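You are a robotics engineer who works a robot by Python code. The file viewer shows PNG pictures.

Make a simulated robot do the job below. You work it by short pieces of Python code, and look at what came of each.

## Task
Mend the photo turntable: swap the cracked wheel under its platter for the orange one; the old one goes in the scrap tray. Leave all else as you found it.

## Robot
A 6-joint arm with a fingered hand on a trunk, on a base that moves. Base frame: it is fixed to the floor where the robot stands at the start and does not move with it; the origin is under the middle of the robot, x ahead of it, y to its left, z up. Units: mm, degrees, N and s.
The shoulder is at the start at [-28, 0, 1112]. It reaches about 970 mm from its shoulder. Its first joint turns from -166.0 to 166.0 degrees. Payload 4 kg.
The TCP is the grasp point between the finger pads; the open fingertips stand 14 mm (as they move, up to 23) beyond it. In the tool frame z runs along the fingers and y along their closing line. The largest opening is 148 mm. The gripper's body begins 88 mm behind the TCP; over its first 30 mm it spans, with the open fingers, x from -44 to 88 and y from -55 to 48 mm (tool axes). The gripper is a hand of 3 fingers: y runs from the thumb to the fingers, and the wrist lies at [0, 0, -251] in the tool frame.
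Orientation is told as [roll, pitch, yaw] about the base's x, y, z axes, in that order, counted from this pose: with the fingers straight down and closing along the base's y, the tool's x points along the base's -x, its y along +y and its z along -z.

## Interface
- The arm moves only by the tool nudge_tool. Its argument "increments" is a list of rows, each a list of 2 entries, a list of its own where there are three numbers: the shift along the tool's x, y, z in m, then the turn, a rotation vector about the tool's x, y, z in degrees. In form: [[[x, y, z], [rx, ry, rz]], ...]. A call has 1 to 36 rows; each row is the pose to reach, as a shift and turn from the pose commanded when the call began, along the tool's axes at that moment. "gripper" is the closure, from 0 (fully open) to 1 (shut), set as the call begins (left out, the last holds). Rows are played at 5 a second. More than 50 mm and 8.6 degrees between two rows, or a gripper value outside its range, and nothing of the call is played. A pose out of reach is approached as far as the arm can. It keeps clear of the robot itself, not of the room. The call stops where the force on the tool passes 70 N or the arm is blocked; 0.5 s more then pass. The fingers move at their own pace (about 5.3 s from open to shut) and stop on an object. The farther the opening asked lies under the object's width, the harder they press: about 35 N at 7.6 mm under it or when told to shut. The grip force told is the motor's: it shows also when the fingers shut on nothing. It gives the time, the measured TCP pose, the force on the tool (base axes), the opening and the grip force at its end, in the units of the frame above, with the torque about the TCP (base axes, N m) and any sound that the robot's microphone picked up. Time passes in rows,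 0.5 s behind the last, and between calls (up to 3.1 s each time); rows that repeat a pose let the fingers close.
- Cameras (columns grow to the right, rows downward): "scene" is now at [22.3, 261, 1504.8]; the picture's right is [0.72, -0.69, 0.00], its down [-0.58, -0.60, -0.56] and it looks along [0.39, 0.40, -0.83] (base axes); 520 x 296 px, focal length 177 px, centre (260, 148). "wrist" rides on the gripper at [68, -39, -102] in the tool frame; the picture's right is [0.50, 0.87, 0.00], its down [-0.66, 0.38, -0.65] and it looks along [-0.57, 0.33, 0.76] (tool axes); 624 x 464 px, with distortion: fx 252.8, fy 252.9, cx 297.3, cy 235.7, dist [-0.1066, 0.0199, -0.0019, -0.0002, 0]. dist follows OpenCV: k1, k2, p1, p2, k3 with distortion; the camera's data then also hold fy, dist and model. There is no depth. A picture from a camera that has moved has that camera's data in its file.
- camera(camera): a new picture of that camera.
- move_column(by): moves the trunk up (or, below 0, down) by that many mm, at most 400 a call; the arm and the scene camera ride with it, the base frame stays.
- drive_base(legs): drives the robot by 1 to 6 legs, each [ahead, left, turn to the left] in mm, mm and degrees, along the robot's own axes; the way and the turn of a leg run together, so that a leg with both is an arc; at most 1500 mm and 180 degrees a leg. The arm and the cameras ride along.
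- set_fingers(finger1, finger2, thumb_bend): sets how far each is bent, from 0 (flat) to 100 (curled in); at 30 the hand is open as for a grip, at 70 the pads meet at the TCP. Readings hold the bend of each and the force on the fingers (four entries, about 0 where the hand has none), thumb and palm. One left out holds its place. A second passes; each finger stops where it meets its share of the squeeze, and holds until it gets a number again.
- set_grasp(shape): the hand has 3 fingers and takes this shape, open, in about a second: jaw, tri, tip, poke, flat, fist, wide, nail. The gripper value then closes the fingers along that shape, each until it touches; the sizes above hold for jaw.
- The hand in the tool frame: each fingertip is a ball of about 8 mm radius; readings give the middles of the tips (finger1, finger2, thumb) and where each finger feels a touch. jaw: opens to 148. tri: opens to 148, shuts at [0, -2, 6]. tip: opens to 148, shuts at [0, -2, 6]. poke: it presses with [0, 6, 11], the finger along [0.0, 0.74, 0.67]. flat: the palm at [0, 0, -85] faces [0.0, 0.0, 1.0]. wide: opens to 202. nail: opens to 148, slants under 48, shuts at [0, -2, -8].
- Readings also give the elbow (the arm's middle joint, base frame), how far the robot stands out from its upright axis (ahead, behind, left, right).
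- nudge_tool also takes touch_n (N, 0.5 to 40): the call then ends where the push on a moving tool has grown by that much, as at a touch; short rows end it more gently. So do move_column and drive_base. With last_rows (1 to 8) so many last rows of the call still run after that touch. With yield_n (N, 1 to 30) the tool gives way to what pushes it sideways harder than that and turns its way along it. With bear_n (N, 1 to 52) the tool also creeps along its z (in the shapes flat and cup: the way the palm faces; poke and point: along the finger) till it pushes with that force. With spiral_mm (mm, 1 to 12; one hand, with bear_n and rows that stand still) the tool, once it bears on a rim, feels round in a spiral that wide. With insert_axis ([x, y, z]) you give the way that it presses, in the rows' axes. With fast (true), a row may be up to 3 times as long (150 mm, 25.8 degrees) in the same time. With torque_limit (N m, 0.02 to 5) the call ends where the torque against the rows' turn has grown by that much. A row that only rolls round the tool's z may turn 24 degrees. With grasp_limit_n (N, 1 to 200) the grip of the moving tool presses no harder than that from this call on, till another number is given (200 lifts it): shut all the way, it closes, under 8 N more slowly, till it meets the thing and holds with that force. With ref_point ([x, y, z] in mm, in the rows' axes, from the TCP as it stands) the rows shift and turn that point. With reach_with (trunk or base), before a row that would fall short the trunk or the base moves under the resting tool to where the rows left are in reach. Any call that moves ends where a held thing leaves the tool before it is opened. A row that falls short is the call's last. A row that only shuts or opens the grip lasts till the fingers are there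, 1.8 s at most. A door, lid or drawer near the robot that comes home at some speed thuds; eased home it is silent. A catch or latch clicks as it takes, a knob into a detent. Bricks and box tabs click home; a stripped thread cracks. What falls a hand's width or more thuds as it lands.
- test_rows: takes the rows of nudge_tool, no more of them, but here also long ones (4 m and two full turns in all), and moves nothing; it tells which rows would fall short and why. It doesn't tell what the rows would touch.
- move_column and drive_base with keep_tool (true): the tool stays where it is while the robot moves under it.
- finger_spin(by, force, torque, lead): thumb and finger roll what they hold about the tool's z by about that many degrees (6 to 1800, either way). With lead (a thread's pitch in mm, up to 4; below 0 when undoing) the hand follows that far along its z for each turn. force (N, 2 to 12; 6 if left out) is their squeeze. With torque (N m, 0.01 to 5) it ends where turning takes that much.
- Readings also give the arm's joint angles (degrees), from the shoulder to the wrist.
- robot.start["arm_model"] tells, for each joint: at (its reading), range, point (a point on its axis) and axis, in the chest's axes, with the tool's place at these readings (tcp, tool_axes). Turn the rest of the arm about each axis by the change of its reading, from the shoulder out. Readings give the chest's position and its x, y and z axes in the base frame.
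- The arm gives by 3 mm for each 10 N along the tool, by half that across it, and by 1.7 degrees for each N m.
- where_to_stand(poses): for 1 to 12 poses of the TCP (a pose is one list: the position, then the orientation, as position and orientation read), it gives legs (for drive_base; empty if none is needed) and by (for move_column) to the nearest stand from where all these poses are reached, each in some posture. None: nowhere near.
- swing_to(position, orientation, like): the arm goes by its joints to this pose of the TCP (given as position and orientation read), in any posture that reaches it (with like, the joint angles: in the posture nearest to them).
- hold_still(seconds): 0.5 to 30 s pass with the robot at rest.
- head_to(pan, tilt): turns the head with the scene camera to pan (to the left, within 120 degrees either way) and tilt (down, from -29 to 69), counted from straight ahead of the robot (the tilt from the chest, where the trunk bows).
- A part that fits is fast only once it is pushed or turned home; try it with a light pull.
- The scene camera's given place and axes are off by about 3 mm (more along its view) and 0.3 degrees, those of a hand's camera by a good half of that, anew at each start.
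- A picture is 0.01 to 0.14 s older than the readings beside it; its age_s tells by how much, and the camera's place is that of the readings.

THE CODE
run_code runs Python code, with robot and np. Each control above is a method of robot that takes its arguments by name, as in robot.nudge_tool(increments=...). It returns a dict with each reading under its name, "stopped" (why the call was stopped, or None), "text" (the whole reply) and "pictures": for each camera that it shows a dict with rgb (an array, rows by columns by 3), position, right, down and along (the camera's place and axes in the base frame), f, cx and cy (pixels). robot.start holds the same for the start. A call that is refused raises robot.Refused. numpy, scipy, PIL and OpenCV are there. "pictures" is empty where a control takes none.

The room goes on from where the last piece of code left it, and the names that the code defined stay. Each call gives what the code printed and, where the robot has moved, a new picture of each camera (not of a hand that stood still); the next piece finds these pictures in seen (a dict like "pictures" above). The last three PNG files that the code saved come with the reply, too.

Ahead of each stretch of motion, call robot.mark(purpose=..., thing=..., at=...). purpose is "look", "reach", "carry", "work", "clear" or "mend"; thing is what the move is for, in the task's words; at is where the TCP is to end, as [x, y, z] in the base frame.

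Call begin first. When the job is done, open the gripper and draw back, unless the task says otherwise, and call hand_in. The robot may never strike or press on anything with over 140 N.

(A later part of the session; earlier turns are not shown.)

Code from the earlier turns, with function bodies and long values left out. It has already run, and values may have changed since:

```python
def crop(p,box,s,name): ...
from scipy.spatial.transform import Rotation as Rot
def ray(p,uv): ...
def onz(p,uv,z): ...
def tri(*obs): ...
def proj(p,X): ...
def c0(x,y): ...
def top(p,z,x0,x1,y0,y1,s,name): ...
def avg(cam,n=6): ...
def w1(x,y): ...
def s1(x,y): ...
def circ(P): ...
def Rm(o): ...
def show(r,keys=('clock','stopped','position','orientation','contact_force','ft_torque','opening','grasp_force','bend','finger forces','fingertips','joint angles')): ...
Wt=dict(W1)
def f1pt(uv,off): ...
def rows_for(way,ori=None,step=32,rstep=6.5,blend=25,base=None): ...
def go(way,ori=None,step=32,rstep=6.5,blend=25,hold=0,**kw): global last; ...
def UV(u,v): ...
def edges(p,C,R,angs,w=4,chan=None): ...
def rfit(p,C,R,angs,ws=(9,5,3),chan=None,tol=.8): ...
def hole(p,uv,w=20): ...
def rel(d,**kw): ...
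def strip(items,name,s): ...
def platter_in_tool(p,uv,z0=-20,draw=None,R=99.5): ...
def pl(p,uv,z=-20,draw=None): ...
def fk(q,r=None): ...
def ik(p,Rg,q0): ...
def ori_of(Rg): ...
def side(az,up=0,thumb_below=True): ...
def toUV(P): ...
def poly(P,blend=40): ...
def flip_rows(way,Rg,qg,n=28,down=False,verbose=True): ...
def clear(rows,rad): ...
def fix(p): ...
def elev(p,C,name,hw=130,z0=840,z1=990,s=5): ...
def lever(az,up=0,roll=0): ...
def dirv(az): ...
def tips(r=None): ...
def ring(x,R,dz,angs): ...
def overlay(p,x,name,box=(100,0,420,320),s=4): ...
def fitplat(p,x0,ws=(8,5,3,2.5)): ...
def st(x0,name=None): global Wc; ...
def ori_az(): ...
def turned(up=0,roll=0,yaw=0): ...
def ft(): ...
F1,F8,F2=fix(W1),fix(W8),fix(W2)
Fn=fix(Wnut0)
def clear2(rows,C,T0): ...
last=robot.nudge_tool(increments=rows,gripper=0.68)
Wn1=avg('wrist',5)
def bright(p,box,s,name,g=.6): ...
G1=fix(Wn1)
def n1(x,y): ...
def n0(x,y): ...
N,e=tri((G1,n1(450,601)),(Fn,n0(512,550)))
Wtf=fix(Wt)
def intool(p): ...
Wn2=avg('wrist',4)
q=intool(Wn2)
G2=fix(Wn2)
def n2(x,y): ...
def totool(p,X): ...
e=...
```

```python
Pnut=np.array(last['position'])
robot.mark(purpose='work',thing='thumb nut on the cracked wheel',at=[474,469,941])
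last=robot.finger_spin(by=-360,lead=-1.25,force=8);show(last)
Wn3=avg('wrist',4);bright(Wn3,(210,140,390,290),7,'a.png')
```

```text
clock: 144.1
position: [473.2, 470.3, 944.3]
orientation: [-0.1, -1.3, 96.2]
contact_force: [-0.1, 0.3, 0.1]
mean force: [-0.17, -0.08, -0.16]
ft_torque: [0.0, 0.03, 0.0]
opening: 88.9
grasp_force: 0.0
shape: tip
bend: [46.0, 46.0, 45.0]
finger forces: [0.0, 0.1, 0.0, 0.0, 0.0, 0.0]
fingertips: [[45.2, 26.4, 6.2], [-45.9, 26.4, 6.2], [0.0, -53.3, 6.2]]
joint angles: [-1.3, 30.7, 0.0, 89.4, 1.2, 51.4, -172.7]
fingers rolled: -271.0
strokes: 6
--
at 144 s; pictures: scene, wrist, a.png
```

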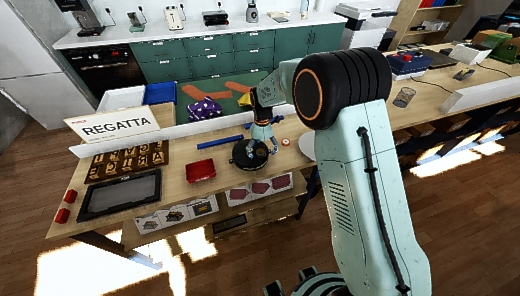

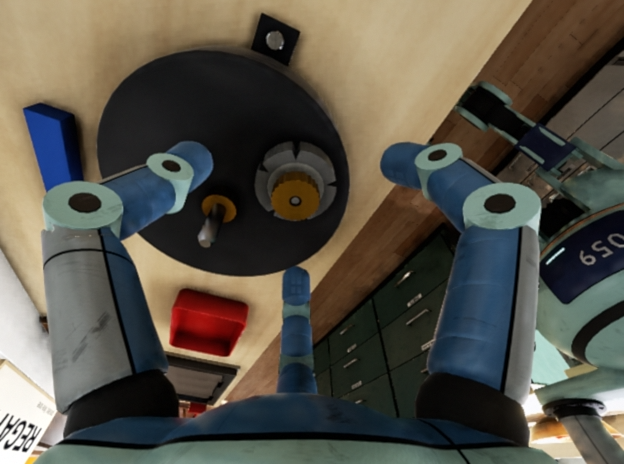

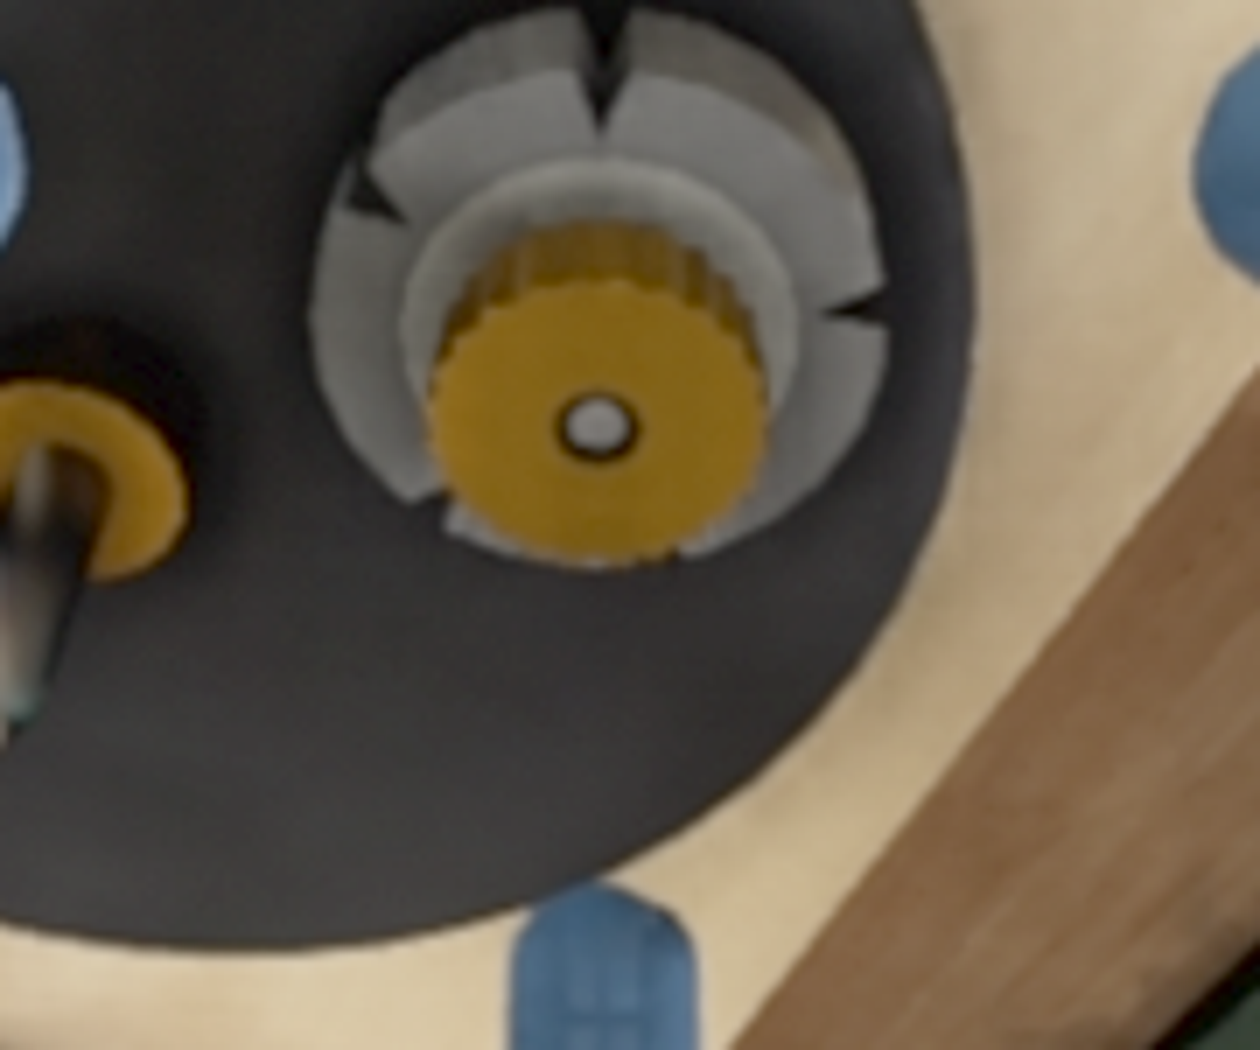

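```python
print(last['text'][-400:],last['stopped'])
G3=fix(Wn3)
for n,obs in (('stud',[(G3,n2(597,425)),(G2,n2(595,544)),(G1,n1(450,600))]),('nuthole',[(G3,n2(598,428)),(G2,n2(595,546))]),('spindle',[(G3,(204,240)),(G2,n2(1042,1022))])):
    print(n,tri(*obs))
def axis_z(p,uv,c):
    o,d=ray(p,uv);t=(np.array(c)[:2]-o[:2])@d[:2]/(d[:2]@d[:2]);return o+t*d
def cracks(p,pts,z=916.5):
    P=np.array([onz(p,q,z) for q in pts]);c=circ(P);return c[:2],np.degrees(np.arctan2(*(P[:,:2]-c[0]).T[::-1]))
print(cracks(G3,[n2(*q) for q in [(600,143),(408,224),(818,312)]]),cracks(G1,[n1(*q) for q in [(360,382),(612,447),(620,615),(275,598)]]))
for z in (915,917,919):
    print(z,circ([onz(G3,n2(*q),z) for q in [(400,325),(455,210),(600,157),(745,210),(800,325)]])[:2],circ([onz(G2,n2(*q),z) for q in [(385,430),(445,312),(595,263),(745,312),(805,430)]])[:2])
def f1c(uv,off):
    o,d=ray(Wtf,uv);n=np.array([.5,-.866,0]);e=np.array([.866,.5,0])
    X=o+d*(off-o@n)/(d@n);return np.array([X@e,X[2]])
for off in (7,8,9): print(f1c(n2(1195,248),off),f1c((447,209),off+1),f1c((402,171),off),f1c((362,182),off))
strip([(Wn2,(280,203,310,233)),(Wn3,(280,186,310,216))],'a.png',20)
```

```text
angles: [-1.3, 30.7, 0.0, 89.4, 1.2, 51.4, -172.7]
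elbow: [188.2, 392.8, 1379.7]
trunk travel left (down, up): [-263.0, 54.0]
robot x, y, heading: [-40.5, 334.2, 12.6]
stands out: [614.0, 286.0, 354.0, 260.0]
chest position: [-97.0, 321.7, 1116.1]
chest axes: [[0.9653, 0.2179, -0.144], [-0.2202, 0.9755, 0.0], [0.1405, 0.0317, 0.9896]]
head pan, tilt: [-18.1, 48.0]
fingers rolled: -271.0
strokes: 6 None
stud (array([475.89, 469.1 , 928.04]), [0.1, 0.7, 0.8])
nuthole (array([475.71, 469.64, 928.  ]), [0.2, 0.2])
spindle (array([506.34, 516.84, 938.61]), [0.9, 0.9])
((array([475.86, 470.24]), np.float64(18.57)), array([ -56.  ,   -3.33, -131.17])) ((array([476.32, 468.37]), np.float64(18.36)), array([-138.32,  138.99,   81.48,  -57.52]))
915 (array([475.56, 469.73]), np.float64(16.51)) (array([476.14, 469.86]), np.float64(16.66))
917 (array([476.24, 468.72]), np.float64(16.24)) (array([474.84, 469.53]), np.float64(16.38))
919 (array([476.92, 467.71]), np.float64(15.98)) (array([473.54, 469.19]), np.float64(16.09))
[43.83 -5.88] [ 56.04 -39.75] [51.72 -9.49] [35.89 -4.36]
[43.74 -7.47] [ 55.73 -40.78] [ 51.5  -11.02] [35.93 -5.98]
[43.64 -9.06] [ 55.42 -41.81] [ 51.27 -12.55] [35.97 -7.59]
at 144 s; pictures: a.png
```

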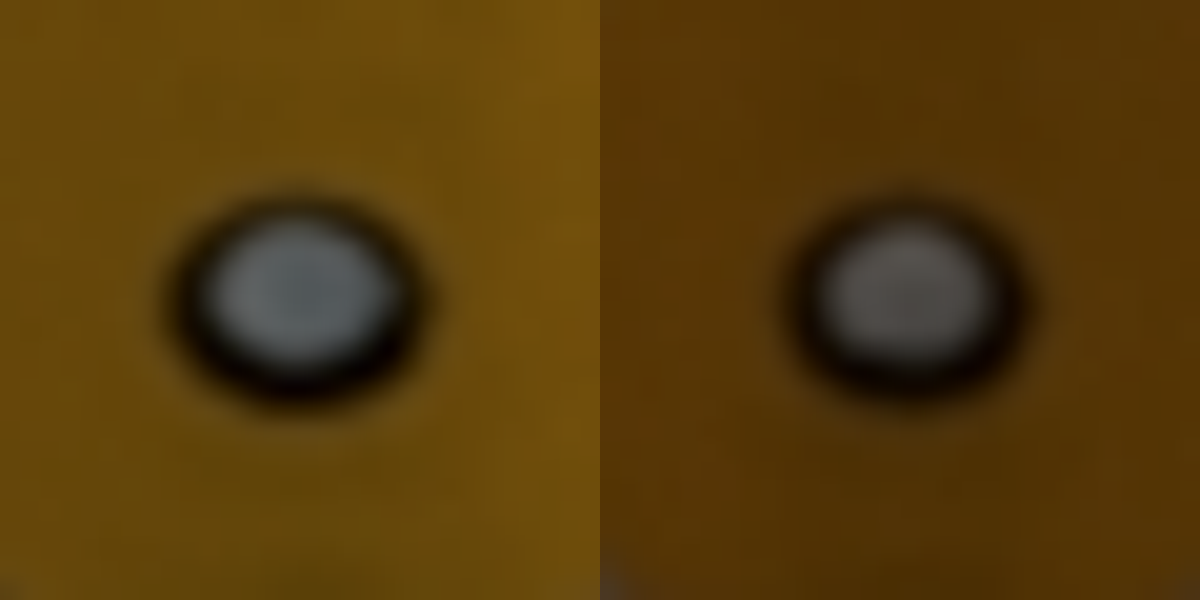

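```python
t=robot.test_rows(increments=[[[0,0,0],[0,0,0]]]);print(t);print(tips())
print(robot.test_rows(increments=[[[0,0,0],[0,0,22*i]] for i in range(1,16)])['text'])
```

```text
{'stopped': None, 'text': 'every row is in reach\nfingertips at the last pose, as now bent (base frame): [[453.0, 422.0, 937.0], [443.0, 513.0, 938.0], [527.0, 475.0, 938.0]]', 'every row is in reach': '', 'fingertips at the last pose, as now bent (base frame)': [[453.0, 422.0, 937.0], [443.0, 513.0, 938.0], [527.0, 475.0, 938.0]], 'pictures': {}}
[[451.83 422.67 937.03]
 [441.99 513.21 939.1 ]
 [526.18 476.2  938.19]]
every row is in reach
fingertips at the last pose, as now bent (base frame): [[479.0, 418.0, 937.0], [426.0, 492.0, 938.0], [517.0, 501.0, 938.0]]
at 144 s; pictures: scene, wrist
```

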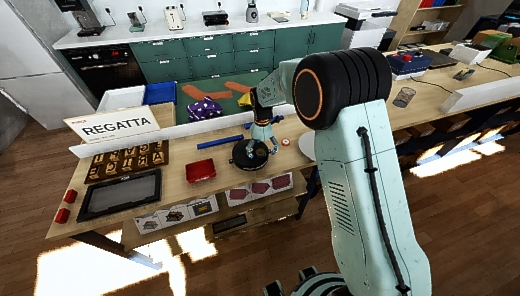

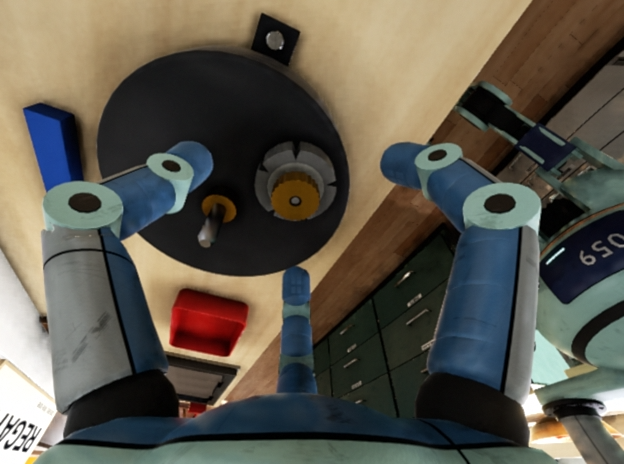

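```python
rng=np.random.default_rng(0)
KEY='fingertips at the last pose, as now bent (base frame)'
def cmd(n=8):
    A=[];B=[];ftp=np.array(last['fingertips'])
    for i in range(n):
        d=rng.uniform(-60,60,3);d[2]-=30
        t=robot.test_rows(increments=[[(d/1000).tolist(),[0,0,0]]]);A+=list(ftp+d);B+=t[KEY]
    A=np.array(A);B=np.array(B);Rr,_=Rot.align_vectors(B-B.mean(0),A-A.mean(0));Rr=Rr.as_matrix()
    return dict(position=B.mean(0)-Rr@A.mean(0),orientation=ori_of(Rr))
import time;t0=time.time();c=cmd();print(c,cmd(),time.time()-t0)
```

```text
{'position': array([474.16, 469.6 , 943.67]), 'orientation': array([-0.04, -1.25, 95.95])} {'position': array([474.21, 469.54, 943.72]), 'orientation': array([-0.16, -1.14, 95.89])} 1.6124956607818604
at 144 s; pictures: scene, wrist
```

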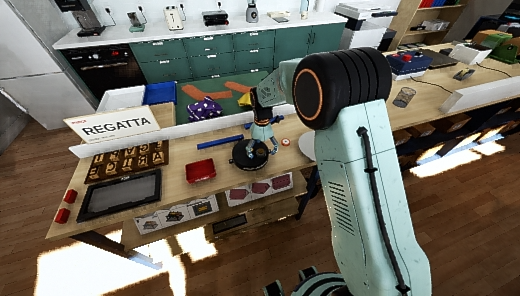

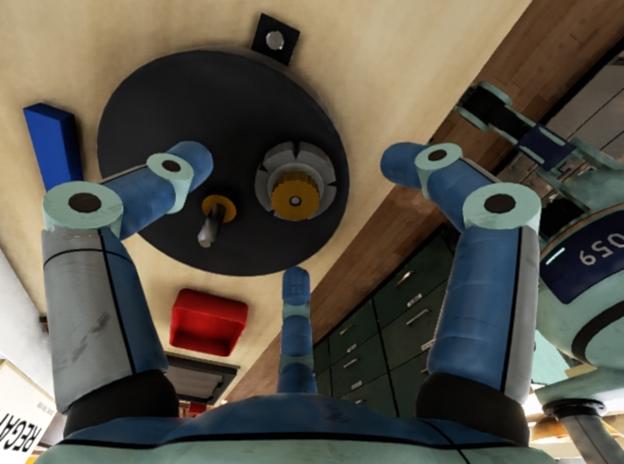

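```python
def go(way,ori=None,step=32,rstep=6.5,blend=25,hold=0,base=None,quiet=False,**kw):
    global last
    rows=rows_for(way,ori,step,rstep,blend,base=base or cmd());rows+=[rows[-1]]*hold
    last=robot.nudge_tool(increments=rows,**kw);brief() if quiet else show(last);return last
def rel(d,**kw):
    c=cmd();return go([c['position']+x for x in np.atleast_2d(d)],base=c,**kw)
def brief():
    r=last;extra=[l for l in r['text'].split('\n') if l.startswith(('stopped','sound','heard')) or 'sound' in l]
    print(r['clock'],r['position'],'yaw',r['orientation'],'F',r.get('mean force',r['contact_force']),'M',r['ft_torque'],'op',r['opening'],'ff',[r['finger forces'][i] for i in (0,1,4)],'q6',r['joint angles'][-1],extra)
def roll(deg,dz=0,rate=23,quiet=True,pre=0,**kw):
    global last
    n=1
    while True:
        w=np.array([min(1,(i+1)/3,(n-i)/2) for i in range(n)])
        if w.sum()*rate>=abs(deg): break
        n+=1
    f=np.r_[np.zeros(pre),np.cumsum(w)/w.sum()]
    last=robot.nudge_tool(increments=[[[0,0,-dz*t/1000],[0,0,deg*t]] for t in f],**kw);brief() if quiet else show(last);return last
def grip(g,n=1,quiet=False,**kw):
    global last
    last=robot.nudge_tool(increments=[[[0,0,0],[0,0,0]]]*n,gripper=g,**kw);brief() if quiet else show(last);return last
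NC=np.array([475.6,469.4])
robot.mark(purpose='reach',thing='thumb nut on the cracked wheel',at=[475.6,469.4,929])
go([[*NC,944]],[0,0,78],gripper=0.78,quiet=True)
roll(316)
go([[*NC,925]],step=3,touch_n=1.5)
Wn4=avg('wrist',3);bright(Wn4,(210,140,390,290),7,'a.png')
```

```text
145.6 [475.3, 469.6, 944.0] yaw [-0.1, -0.1, 78.0] F [0.4, -0.3, -0.2] M [-0.02, -0.04, -0.02] op 29.4 ff [0.0, 0.0, 0.0] q6 -153.4 []
149.3 [475.7, 469.7, 944.5] yaw [0.1, -0.2, 121.6] F [-0.1, 0.5, -0.7] M [0.01, -0.03, -0.03] op 31.6 ff [0.0, 0.1, 0.0] q6 162.9 []
clock: 151.2
position: [476.0, 468.5, 932.5]
orientation: [0.2, -0.3, 121.9]
contact_force: [0.5, -0.1, -0.3]
ft_torque: [-0.02, 0.0, 0.01]
opening: 32.0
grasp_force: 0.1
shape: tip
bend: [61.0, 61.0, 62.0]
finger forces: [0.4, 0.1, 0.1, 0.0, 0.0, 0.1]
fingertips: [[20.6, 11.8, 5.9], [-20.9, 12.4, 6.0], [0.7, -24.0, 5.7]]
touch: [[20.5, 11.5, 14.0], -, -]
joint angles: [-1.8, 32.2, 0.0, 88.7, -0.1, 51.0, 162.7]
joints allow a turn about the tool's z of: [10.0, -330.0]
stopped in row 7: the force on the tool changed by as much as was asked; the commanded pose now lies on the row's line, as far along as the tool got
--
at 151 s; pictures: scene, wrist, a.png
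```

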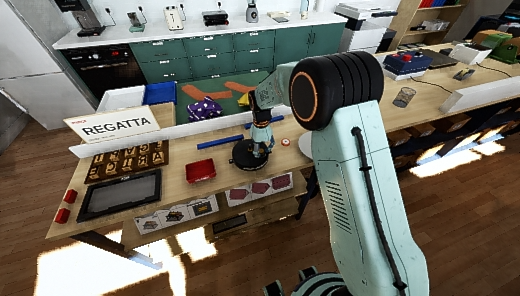

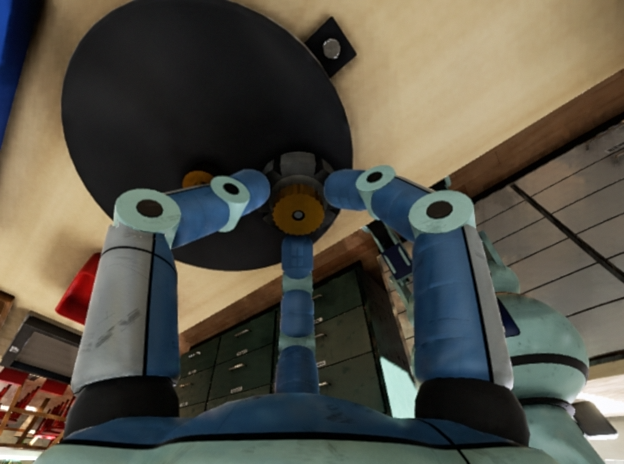

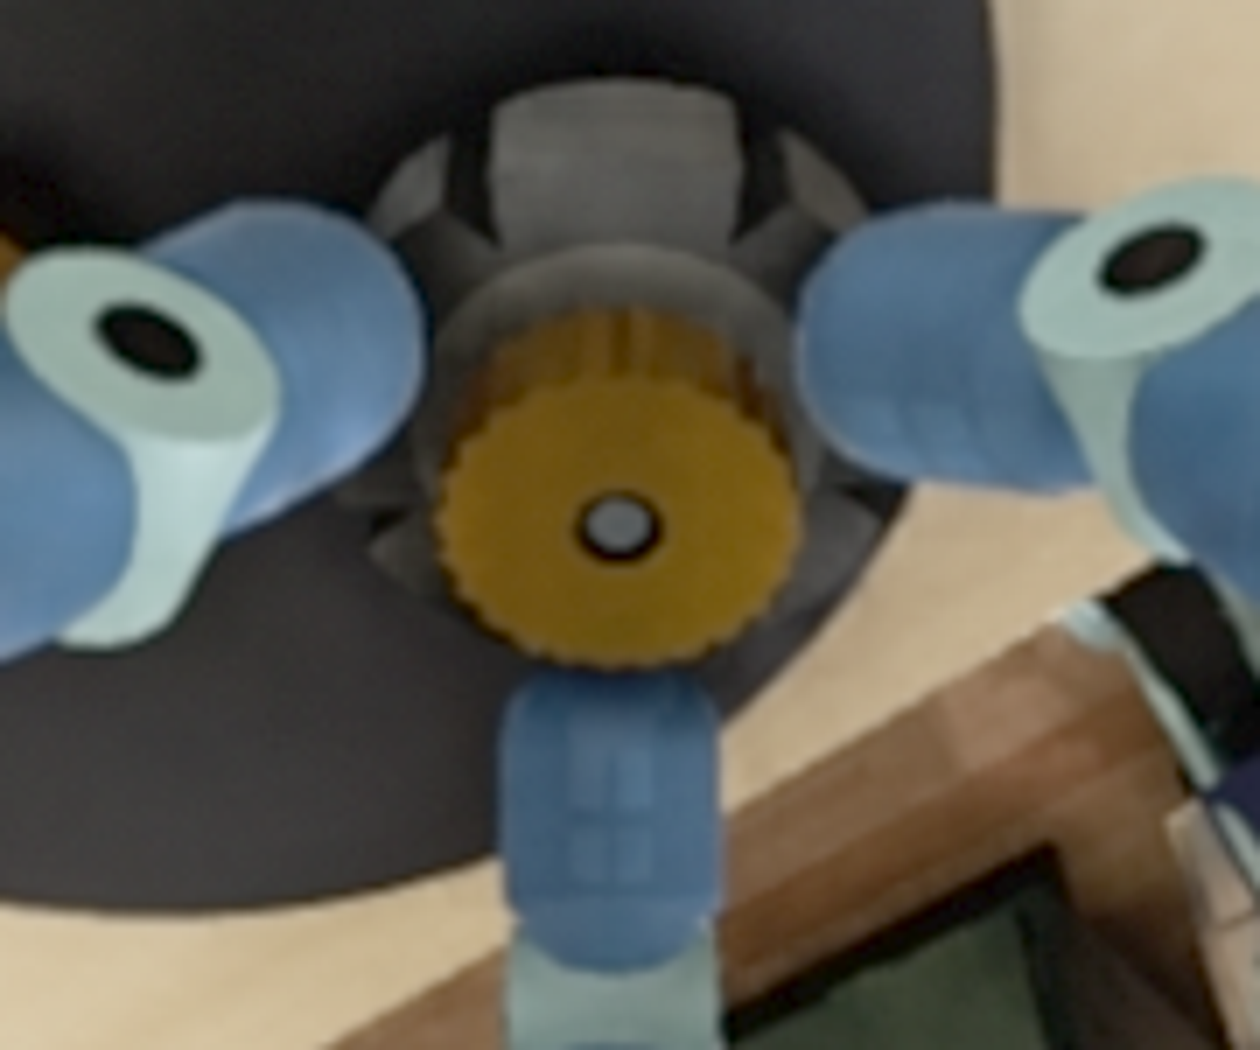

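```python
print(cmd())
robot.mark(purpose='work',thing='thumb nut on the cracked wheel',at=[475.6,469.4,942])
rel([0,0,.5],gripper=1,grasp_limit_n=25,hold=5)
Wn5=avg('wrist',2)
roll(-40,rate=10,quiet=False,torque_limit=0.8)
Wn6=avg('wrist',2)
def bstrip(items,name,s,g=.6):
    strip([(dict(rgb=(255*(p['rgb']/255.)**g).astype(np.uint8)),b) for p,b in items],name,s)
B=(240,145,355,275)
bstrip([(Wn5,B),(Wn6,B)],'a.png',6)
```

```text
{'position': array([475.66, 469.38, 932.66]), 'orientation': array([  0.  ,  -0.09, 121.97])}
clock: 153.7
position: [476.1, 468.8, 932.1]
orientation: [0.2, -0.3, 121.8]
contact_force: [1.6, -0.5, -0.8]
mean force: [1.59, -0.2, -0.06]
ft_torque: [-0.01, 0.01, -0.07]
opening: 23.3
grasp_force: 25.0
shape: tip
bend: [65.0, 66.0, 64.0]
finger forces: [21.0, 19.9, 0.0, 0.0, 23.2, 0.1]
fingertips: [[16.3, 8.9, 5.0], [-15.0, 8.5, 3.8], [-0.2, -15.9, 4.6]]
touch: [[12.8, 6.4, 4.9], [-11.4, 6.5, 3.6], [-0.5, -12.8, 4.8]]
joint angles: [-1.8, 32.1, 0.0, 88.8, -0.1, 50.9, 162.8]
joints allow a turn about the tool's z of: [10.0, -330.0]
--
clock: 155.3
position: [476.1, 470.5, 931.6]
orientation: [-0.3, 0.2, 161.7]
contact_force: [2.6, 2.8, 0.1]
ft_torque: [0.02, -0.02, -0.27]
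opening: 22.7
grasp_force: 25.0
shape: tip
bend: [66.0, 66.0, 65.0]
finger forces: [24.0, 23.3, 0.1, 0.0, 23.8, 0.0]
fingertips: [[13.1, 12.5, 4.9], [-18.1, 1.6, 3.7], [-0.2, -15.9, 4.6]]
touch: [[8.1, 8.8, 4.0], [-14.0, 1.7, 4.4], [-1.5, -9.9, 5.1]]
joint angles: [-1.8, 32.0, 0.0, 89.3, -0.2, 50.2, 122.9]
joints allow a turn about the tool's z of: [50.0, -290.0]
--
at 155 s; pictures: scene, wrist, a.png
```

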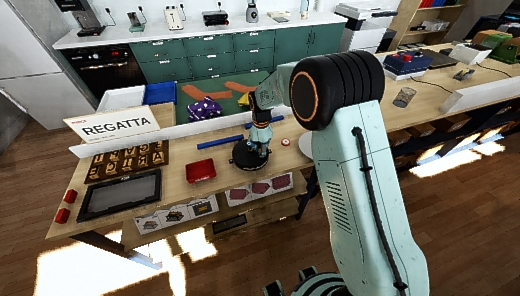

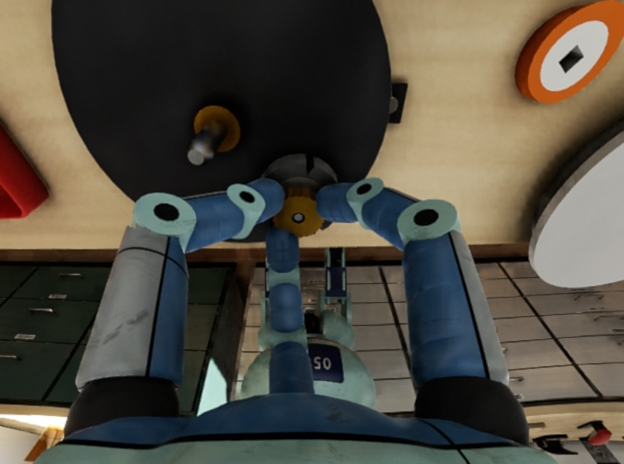

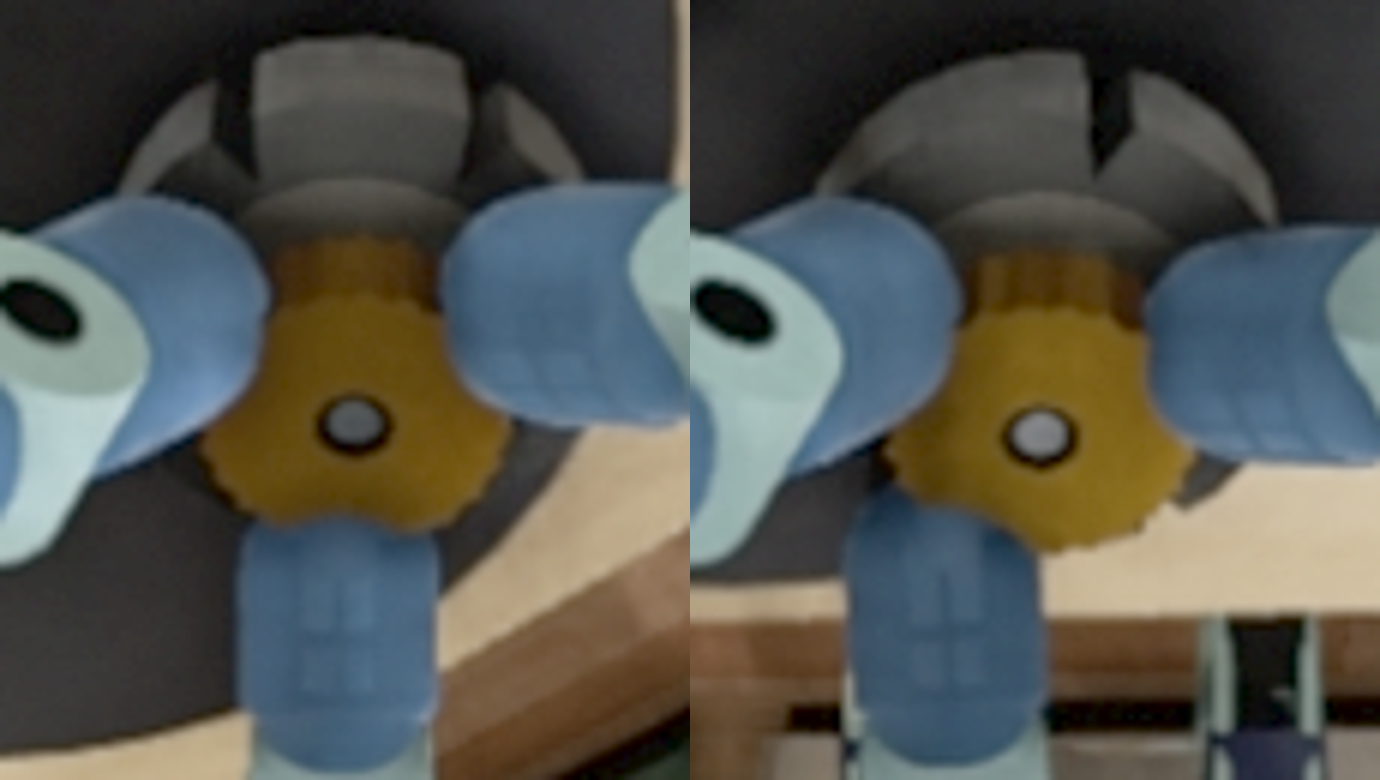

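```python
roll(-25,rate=8,quiet=False,torque_limit=0.5)
Wn7=avg('wrist',2)
bstrip([(Wn6,B),(Wn7,B)],'a.png',6)
```

```text
clock: 156.8
position: [468.8, 472.7, 931.8]
orientation: [-0.4, -0.5, -173.0]
contact_force: [-16.4, 5.7, 1.5]
ft_torque: [0.05, 0.01, -0.04]
opening: 17.4
grasp_force: 25.3
shape: tip
bend: [74.0, 69.0, 66.0]
finger forces: [23.7, 22.2, 0.1, 0.0, 33.4, 0.0]
fingertips: [[9.6, -14.6, -2.4], [-4.2, 15.8, 3.1], [0.1, -13.0, 3.9]]
touch: [[6.8, -11.7, 1.1], [-2.2, 14.5, 3.2], [2.6, -11.2, 2.9]]
joint angles: [-1.9, 31.8, 0.0, 89.6, 0.3, 50.9, 97.5]
joints allow a turn about the tool's z of: [70.0, -270.0]
--
at 157 s; pictures: scene, wrist, a.png
```

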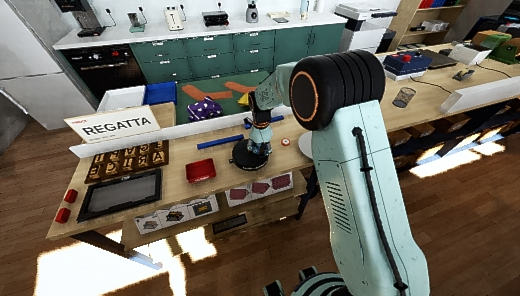

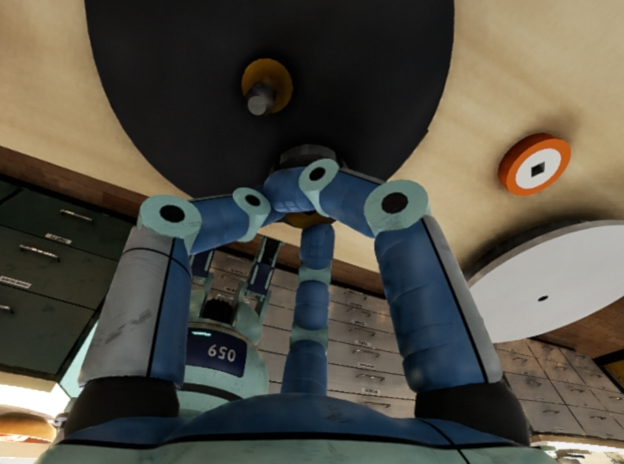

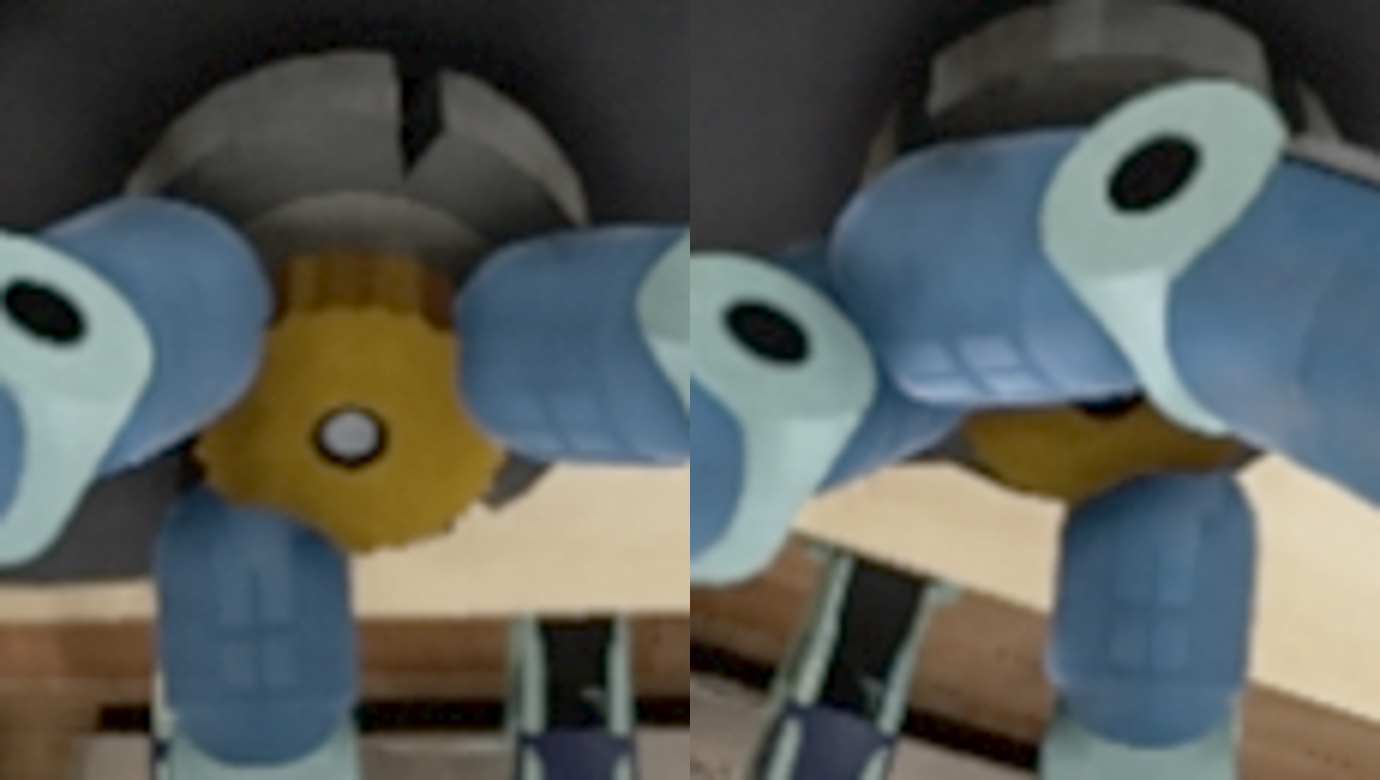

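```python
grip(0.775,n=4,grasp_limit_n=8)
Wn8=avg('wrist',2)
grip(1,n=4)
Wn9=avg('wrist',2)
bstrip([(Wn8,B),(Wn9,B)],'a.png',6)
```

```text
clock: 160.0
position: [467.5, 472.7, 936.3]
orientation: [-0.4, -0.4, -172.8]
contact_force: [1.5, 0.4, 3.4]
mean force: [-0.41, 1.57, 2.3]
ft_torque: [-0.01, -0.13, 0.06]
opening: 33.1
grasp_force: 0.1
shape: tip
bend: [58.0, 61.0, 61.0]
finger forces: [3.3, 0.0, 0.0, 0.0, 0.1, 0.1]
fingertips: [[22.7, 18.9, 7.0], [-21.7, 12.2, 6.2], [-0.6, -25.7, 5.9]]
touch: [[24.7, 14.8, 17.1], -, -]
joint angles: [-2.2, 31.1, 0.0, 90.3, 0.2, 50.6, 97.5]
joints allow a turn about the tool's z of: [70.0, -270.0]
--
clock: 162.2
position: [466.5, 471.3, 933.7]
orientation: [-0.4, -0.6, -173.0]
contact_force: [0.2, -2.6, 2.4]
mean force: [1.11, -2.11, 2.69]
ft_torque: [-0.02, -0.09, -0.04]
opening: 15.5
grasp_force: 7.9
shape: tip
bend: [60.0, 68.0, 68.0]
finger forces: [11.6, 6.5, 0.0, 0.0, 7.8, 0.0]
fingertips: [[20.6, 15.9, 5.7], [-9.6, 6.2, 5.9], [-1.0, -12.1, 5.8]]
touch: [[18.9, 11.6, 8.7], [-5.2, 4.1, 5.7], [2.1, -6.6, 5.5]]
joint angles: [-2.1, 31.2, 0.0, 90.3, 0.3, 50.7, 97.6]
joints allow a turn about the tool's z of: [70.0, -270.0]
--
at 162 s; pictures: scene, wrist, a.png
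```

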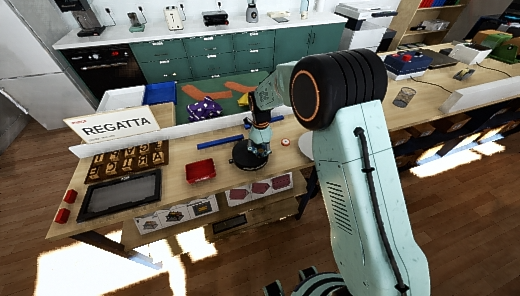

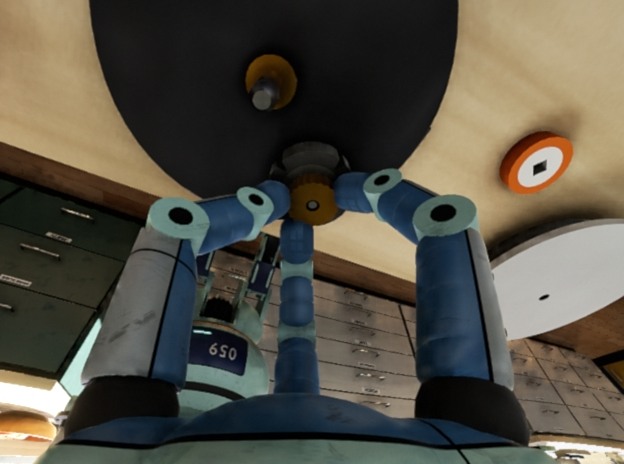

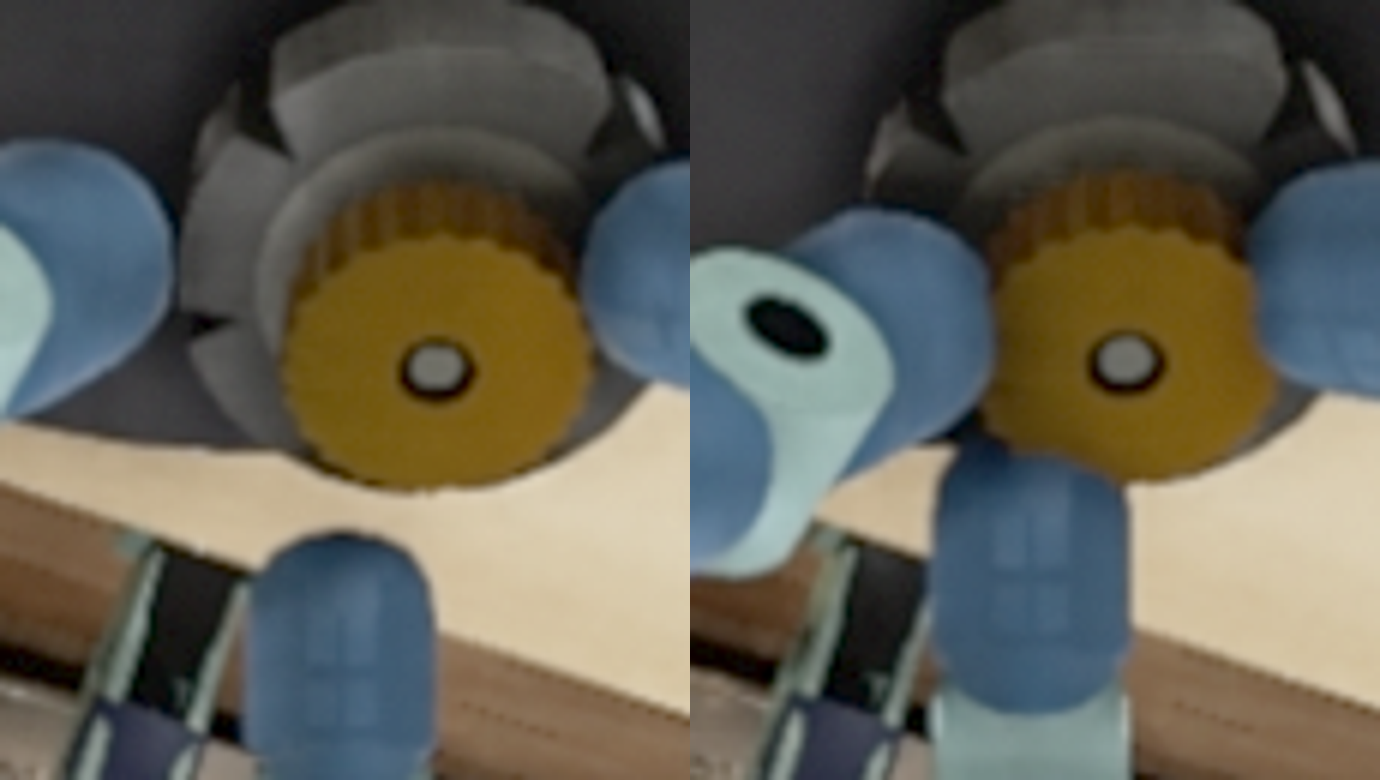

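```python
c=cmd();print(c)
go([[*NC,933.6]],[0,0,c['orientation'][2]],step=3,gripper=0.775,quiet=True)
grip(1,n=2,grasp_limit_n=8);print(cmd(4))
```

```text
{'position': array([475.88, 469.33, 933.07]), 'orientation': array([   0.03,   -0.13, -173.18])}
162.9 [473.0, 471.4, 934.8] yaw [-0.3, 0.3, -172.9] F [-4.6, 1.7, 0.9] M [-0.01, 0.04, 0.03] op 22.1 ff [0.0, 2.9, 2.4] q6 97.5 []
clock: 164.4
position: [475.6, 468.8, 932.8]
orientation: [-0.2, 0.6, -173.0]
contact_force: [1.9, -1.5, -0.2]
mean force: [0.74, -0.51, 0.49]
ft_torque: [-0.02, -0.1, -0.01]
opening: 28.7
grasp_force: 8.4
shape: tip
bend: [62.0, 64.0, 63.0]
finger forces: [6.7, 5.4, 0.0, 0.0, 4.0, 0.0]
fingertips: [[19.8, 10.6, 5.9], [-16.8, 9.5, 5.0], [-0.1, -19.0, 4.2]]
touch: [[18.6, 9.5, 15.1], [-11.5, 5.5, 4.7], [-0.2, -13.4, 3.6]]
joint angles: [-1.8, 31.8, 0.0, 89.5, -0.2, 49.9, 97.6]
joints allow a turn about the tool's z of: [70.0, -270.0]
--
{'position': array([475.67, 468.99, 932.99]), 'orientation': array([   0.05,    0.4 , -172.86])}
at 164 s; pictures: scene, wrist
```

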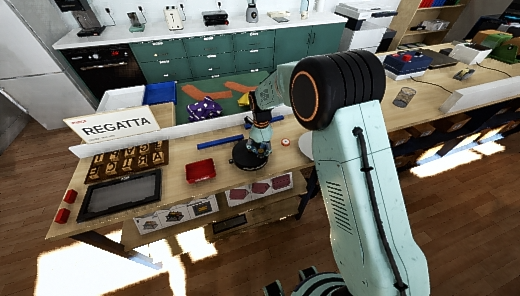

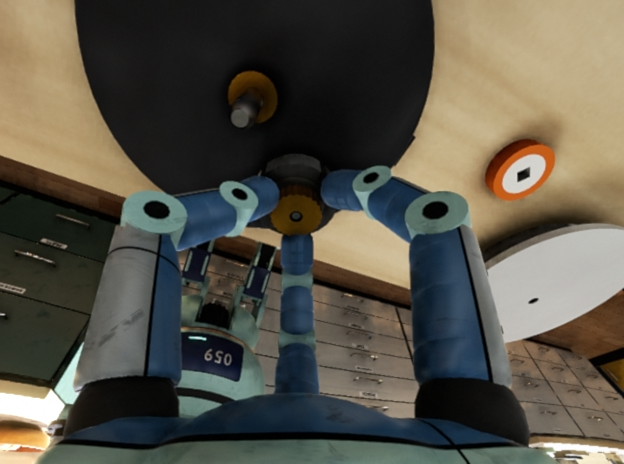

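```python
go([[*NC,934.5]],[0,0,-172.9],step=3,hold=1)
Wa=avg('wrist',2)
roll(-260,dz=1,rate=16,quiet=False,torque_limit=0.2)
Wb=avg('wrist',2);bstrip([(Wa,B),(Wb,B)],'a.png',6)
```

```text
clock: 165.1
position: [475.6, 469.3, 933.2]
orientation: [-0.1, 0.1, -173.0]
contact_force: [2.6, -1.9, -3.5]
ft_torque: [-0.05, -0.09, -0.01]
opening: 28.5
grasp_force: 7.7
shape: tip
bend: [62.0, 64.0, 63.0]
finger forces: [6.8, 5.0, 0.1, 0.1, 3.1, 0.0]
fingertips: [[19.8, 10.6, 5.9], [-16.8, 9.5, 5.0], [-0.1, -19.0, 4.2]]
touch: [[20.2, 9.8, 15.3], [-11.7, 5.3, 4.5], [-0.6, -13.0, 3.7]]
joint angles: [-1.8, 31.8, 0.0, 89.2, -0.1, 50.5, 97.6]
joints allow a turn about the tool's z of: [70.0, -270.0]
--
clock: 169.1
position: [475.8, 470.1, 934.4]
orientation: [0.4, 0.3, 86.9]
contact_force: [-0.4, -1.3, -2.3]
ft_torque: [-0.01, -0.03, -0.03]
opening: 26.9
grasp_force: 7.9
shape: tip
bend: [64.0, 65.0, 63.0]
finger forces: [5.4, 5.5, 0.1, 0.0, 3.5, 0.1]
fingertips: [[16.0, 10.9, 4.9], [-16.2, 7.3, 4.9], [-0.3, -18.0, 3.1]]
touch: [[10.8, 7.3, 4.8], [-11.2, 5.8, 4.7], [0.0, -12.0, 4.5]]
joint angles: [-1.9, 32.1, 0.0, 88.5, -0.6, 51.6, -162.0]
joints allow a turn about the tool's z of: [330.0, -10.0]
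--
at 169 s; pictures: scene, wrist, a.png
```

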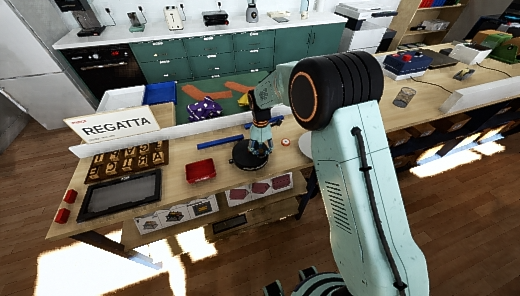

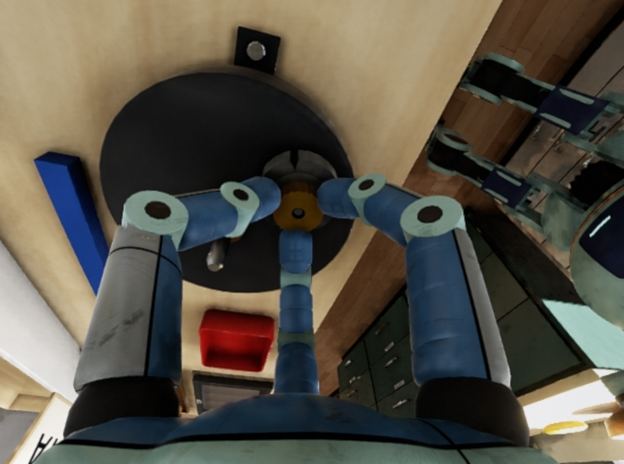

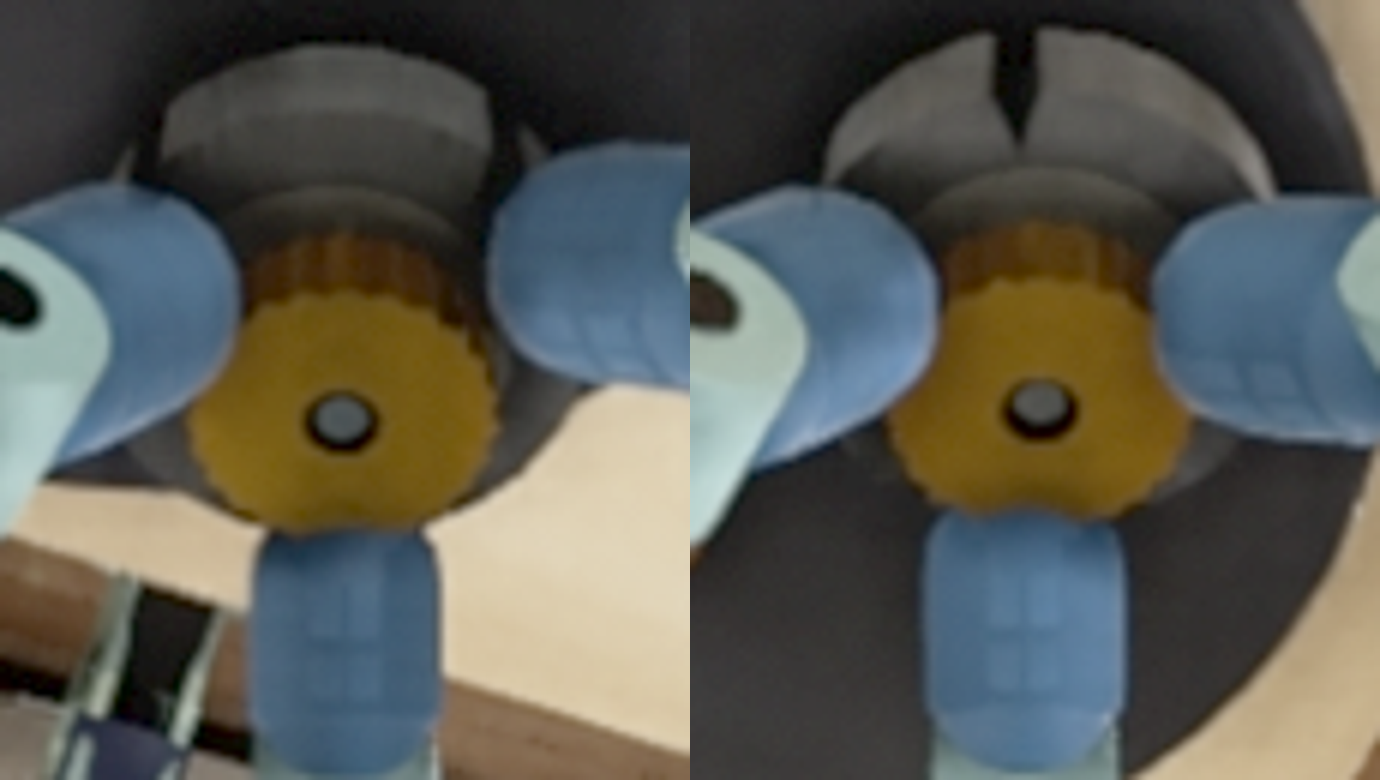

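```python
def roll(deg,dz=0,rate=23,quiet=True,pre=0,post=0,to=None,**kw):
    global last
    n=1
    while True:
        w=np.array([min(1,(i+1)/3,(n-i)/2) for i in range(n)])
        if w.sum()*rate>=abs(deg): break
        n+=1
    f=np.r_[np.zeros(pre),np.cumsum(w)/w.sum(),np.ones(post)]
    d=np.array([0,0,-dz],float)
    if to is not None:
        c=cmd(4);d=Rm(c['orientation']).T@(np.array(to)-c['position'])
    last=robot.nudge_tool(increments=[[(d*t/1000).tolist(),[0,0,deg*t]] for t in f],**kw);brief() if quiet else show(last);return last
def undo(z,dz=2.0):
    roll(163-last['joint angles'][-1],to=[*NC,z],gripper=0.775,pre=1)
    grip(1,n=2,quiet=True)
    roll(-326,dz=dz,rate=20,post=2,torque_limit=0.2)
    print(last['fingertips'],last.get('touch'))
    return avg('wrist',2)
Wc2=undo(935.3)
bstrip([(Wb,B),(Wc2,B)],'a.png',6)
```

```text
173.5 [475.2, 469.4, 934.9] yaw [0.1, -0.3, 121.9] F [0.8, 0.2, 0.3] M [0.02, 0.02, 0.02] op 33.1 ff [0.0, 0.0, 0.0] q6 162.8 []
174.6 [475.1, 469.3, 934.4] yaw [0.1, -0.3, 122.0] F [0.17, -0.33, 0.14] M [0.0, 0.01, -0.02] op 20.1 ff [7.8, 7.3, 7.1] q6 162.7 []
179.1 [476.8, 468.6, 936.4] yaw [0.3, 0.2, 87.7] F [-0.24, -0.82, 0.13] M [0.03, 0.01, 0.01] op 19.3 ff [7.6, 7.5, 6.3] q6 -162.9 []
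[[16.3, 10.5, 6.3], [-15.3, 8.6, 6.0], [0.1, -17.0, 6.0]] [[11.4, 7.2, 6.5], [-9.9, 6.7, 5.8], [0.5, -11.6, 5.7]]
at 179 s; pictures: scene, wrist, a.png
```

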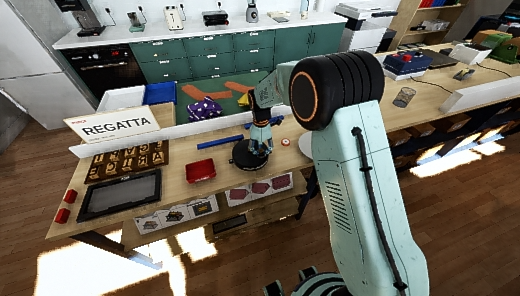

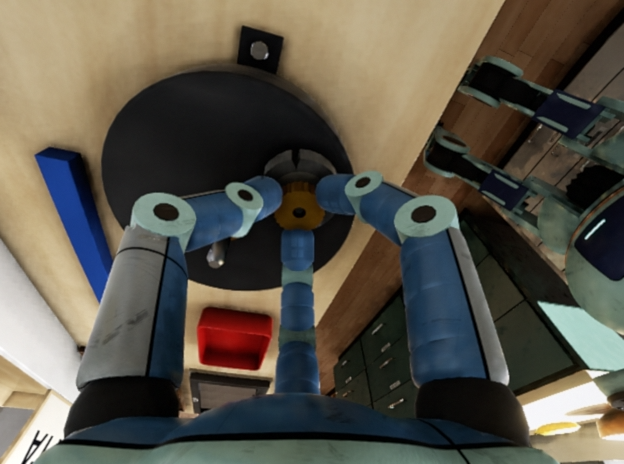

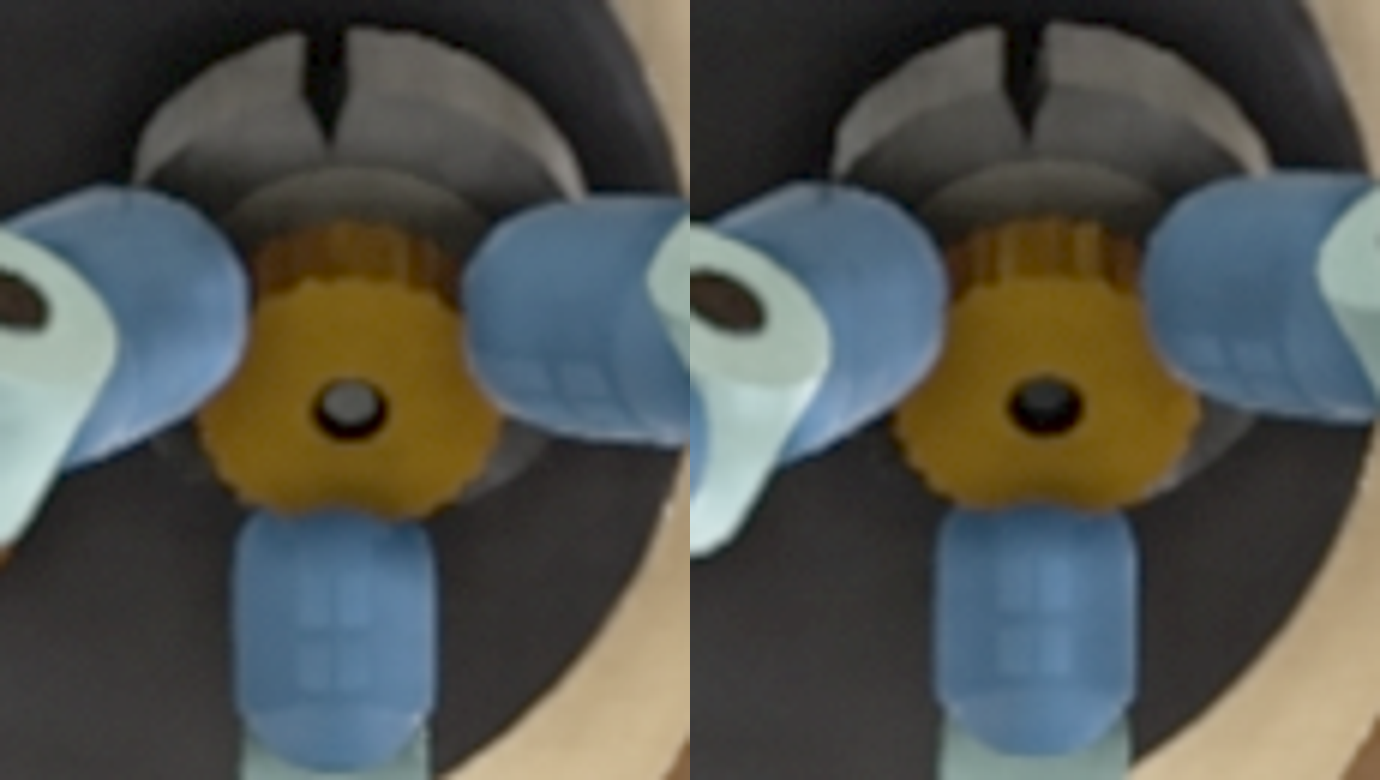

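```python
rel([0,0,3.5],step=1.2,touch_n=2.5,hold=2)
Wc3=avg('wrist',2);bstrip([(Wc2,B),(Wc3,B)],'a.png',6)
```

```text
clock: 180.3
position: [476.9, 468.5, 936.5]
orientation: [0.3, 0.2, 87.7]
contact_force: [-1.4, -0.9, -2.2]
ft_torque: [0.0, 0.02, -0.01]
opening: 18.9
grasp_force: 8.2
shape: tip
bend: [64.0, 64.0, 65.0]
finger forces: [7.6, 7.4, 0.0, 0.0, 6.3, 0.0]
fingertips: [[16.3, 10.5, 6.3], [-16.0, 8.9, 6.4], [0.1, -17.0, 6.0]]
touch: [[12.3, 6.9, 6.8], [-10.2, 7.0, 5.6], [0.2, -12.0, 5.8]]
joint angles: [-1.9, 32.0, 0.0, 88.4, -0.5, 51.7, -162.9]
joints allow a turn about the tool's z of: [330.0, -10.0]
stopped in row 4: the force on the tool changed by as much as was asked; the commanded pose now lies on the row's line, as far along as the tool got
--
at 180 s; pictures: scene, wrist, a.png
```

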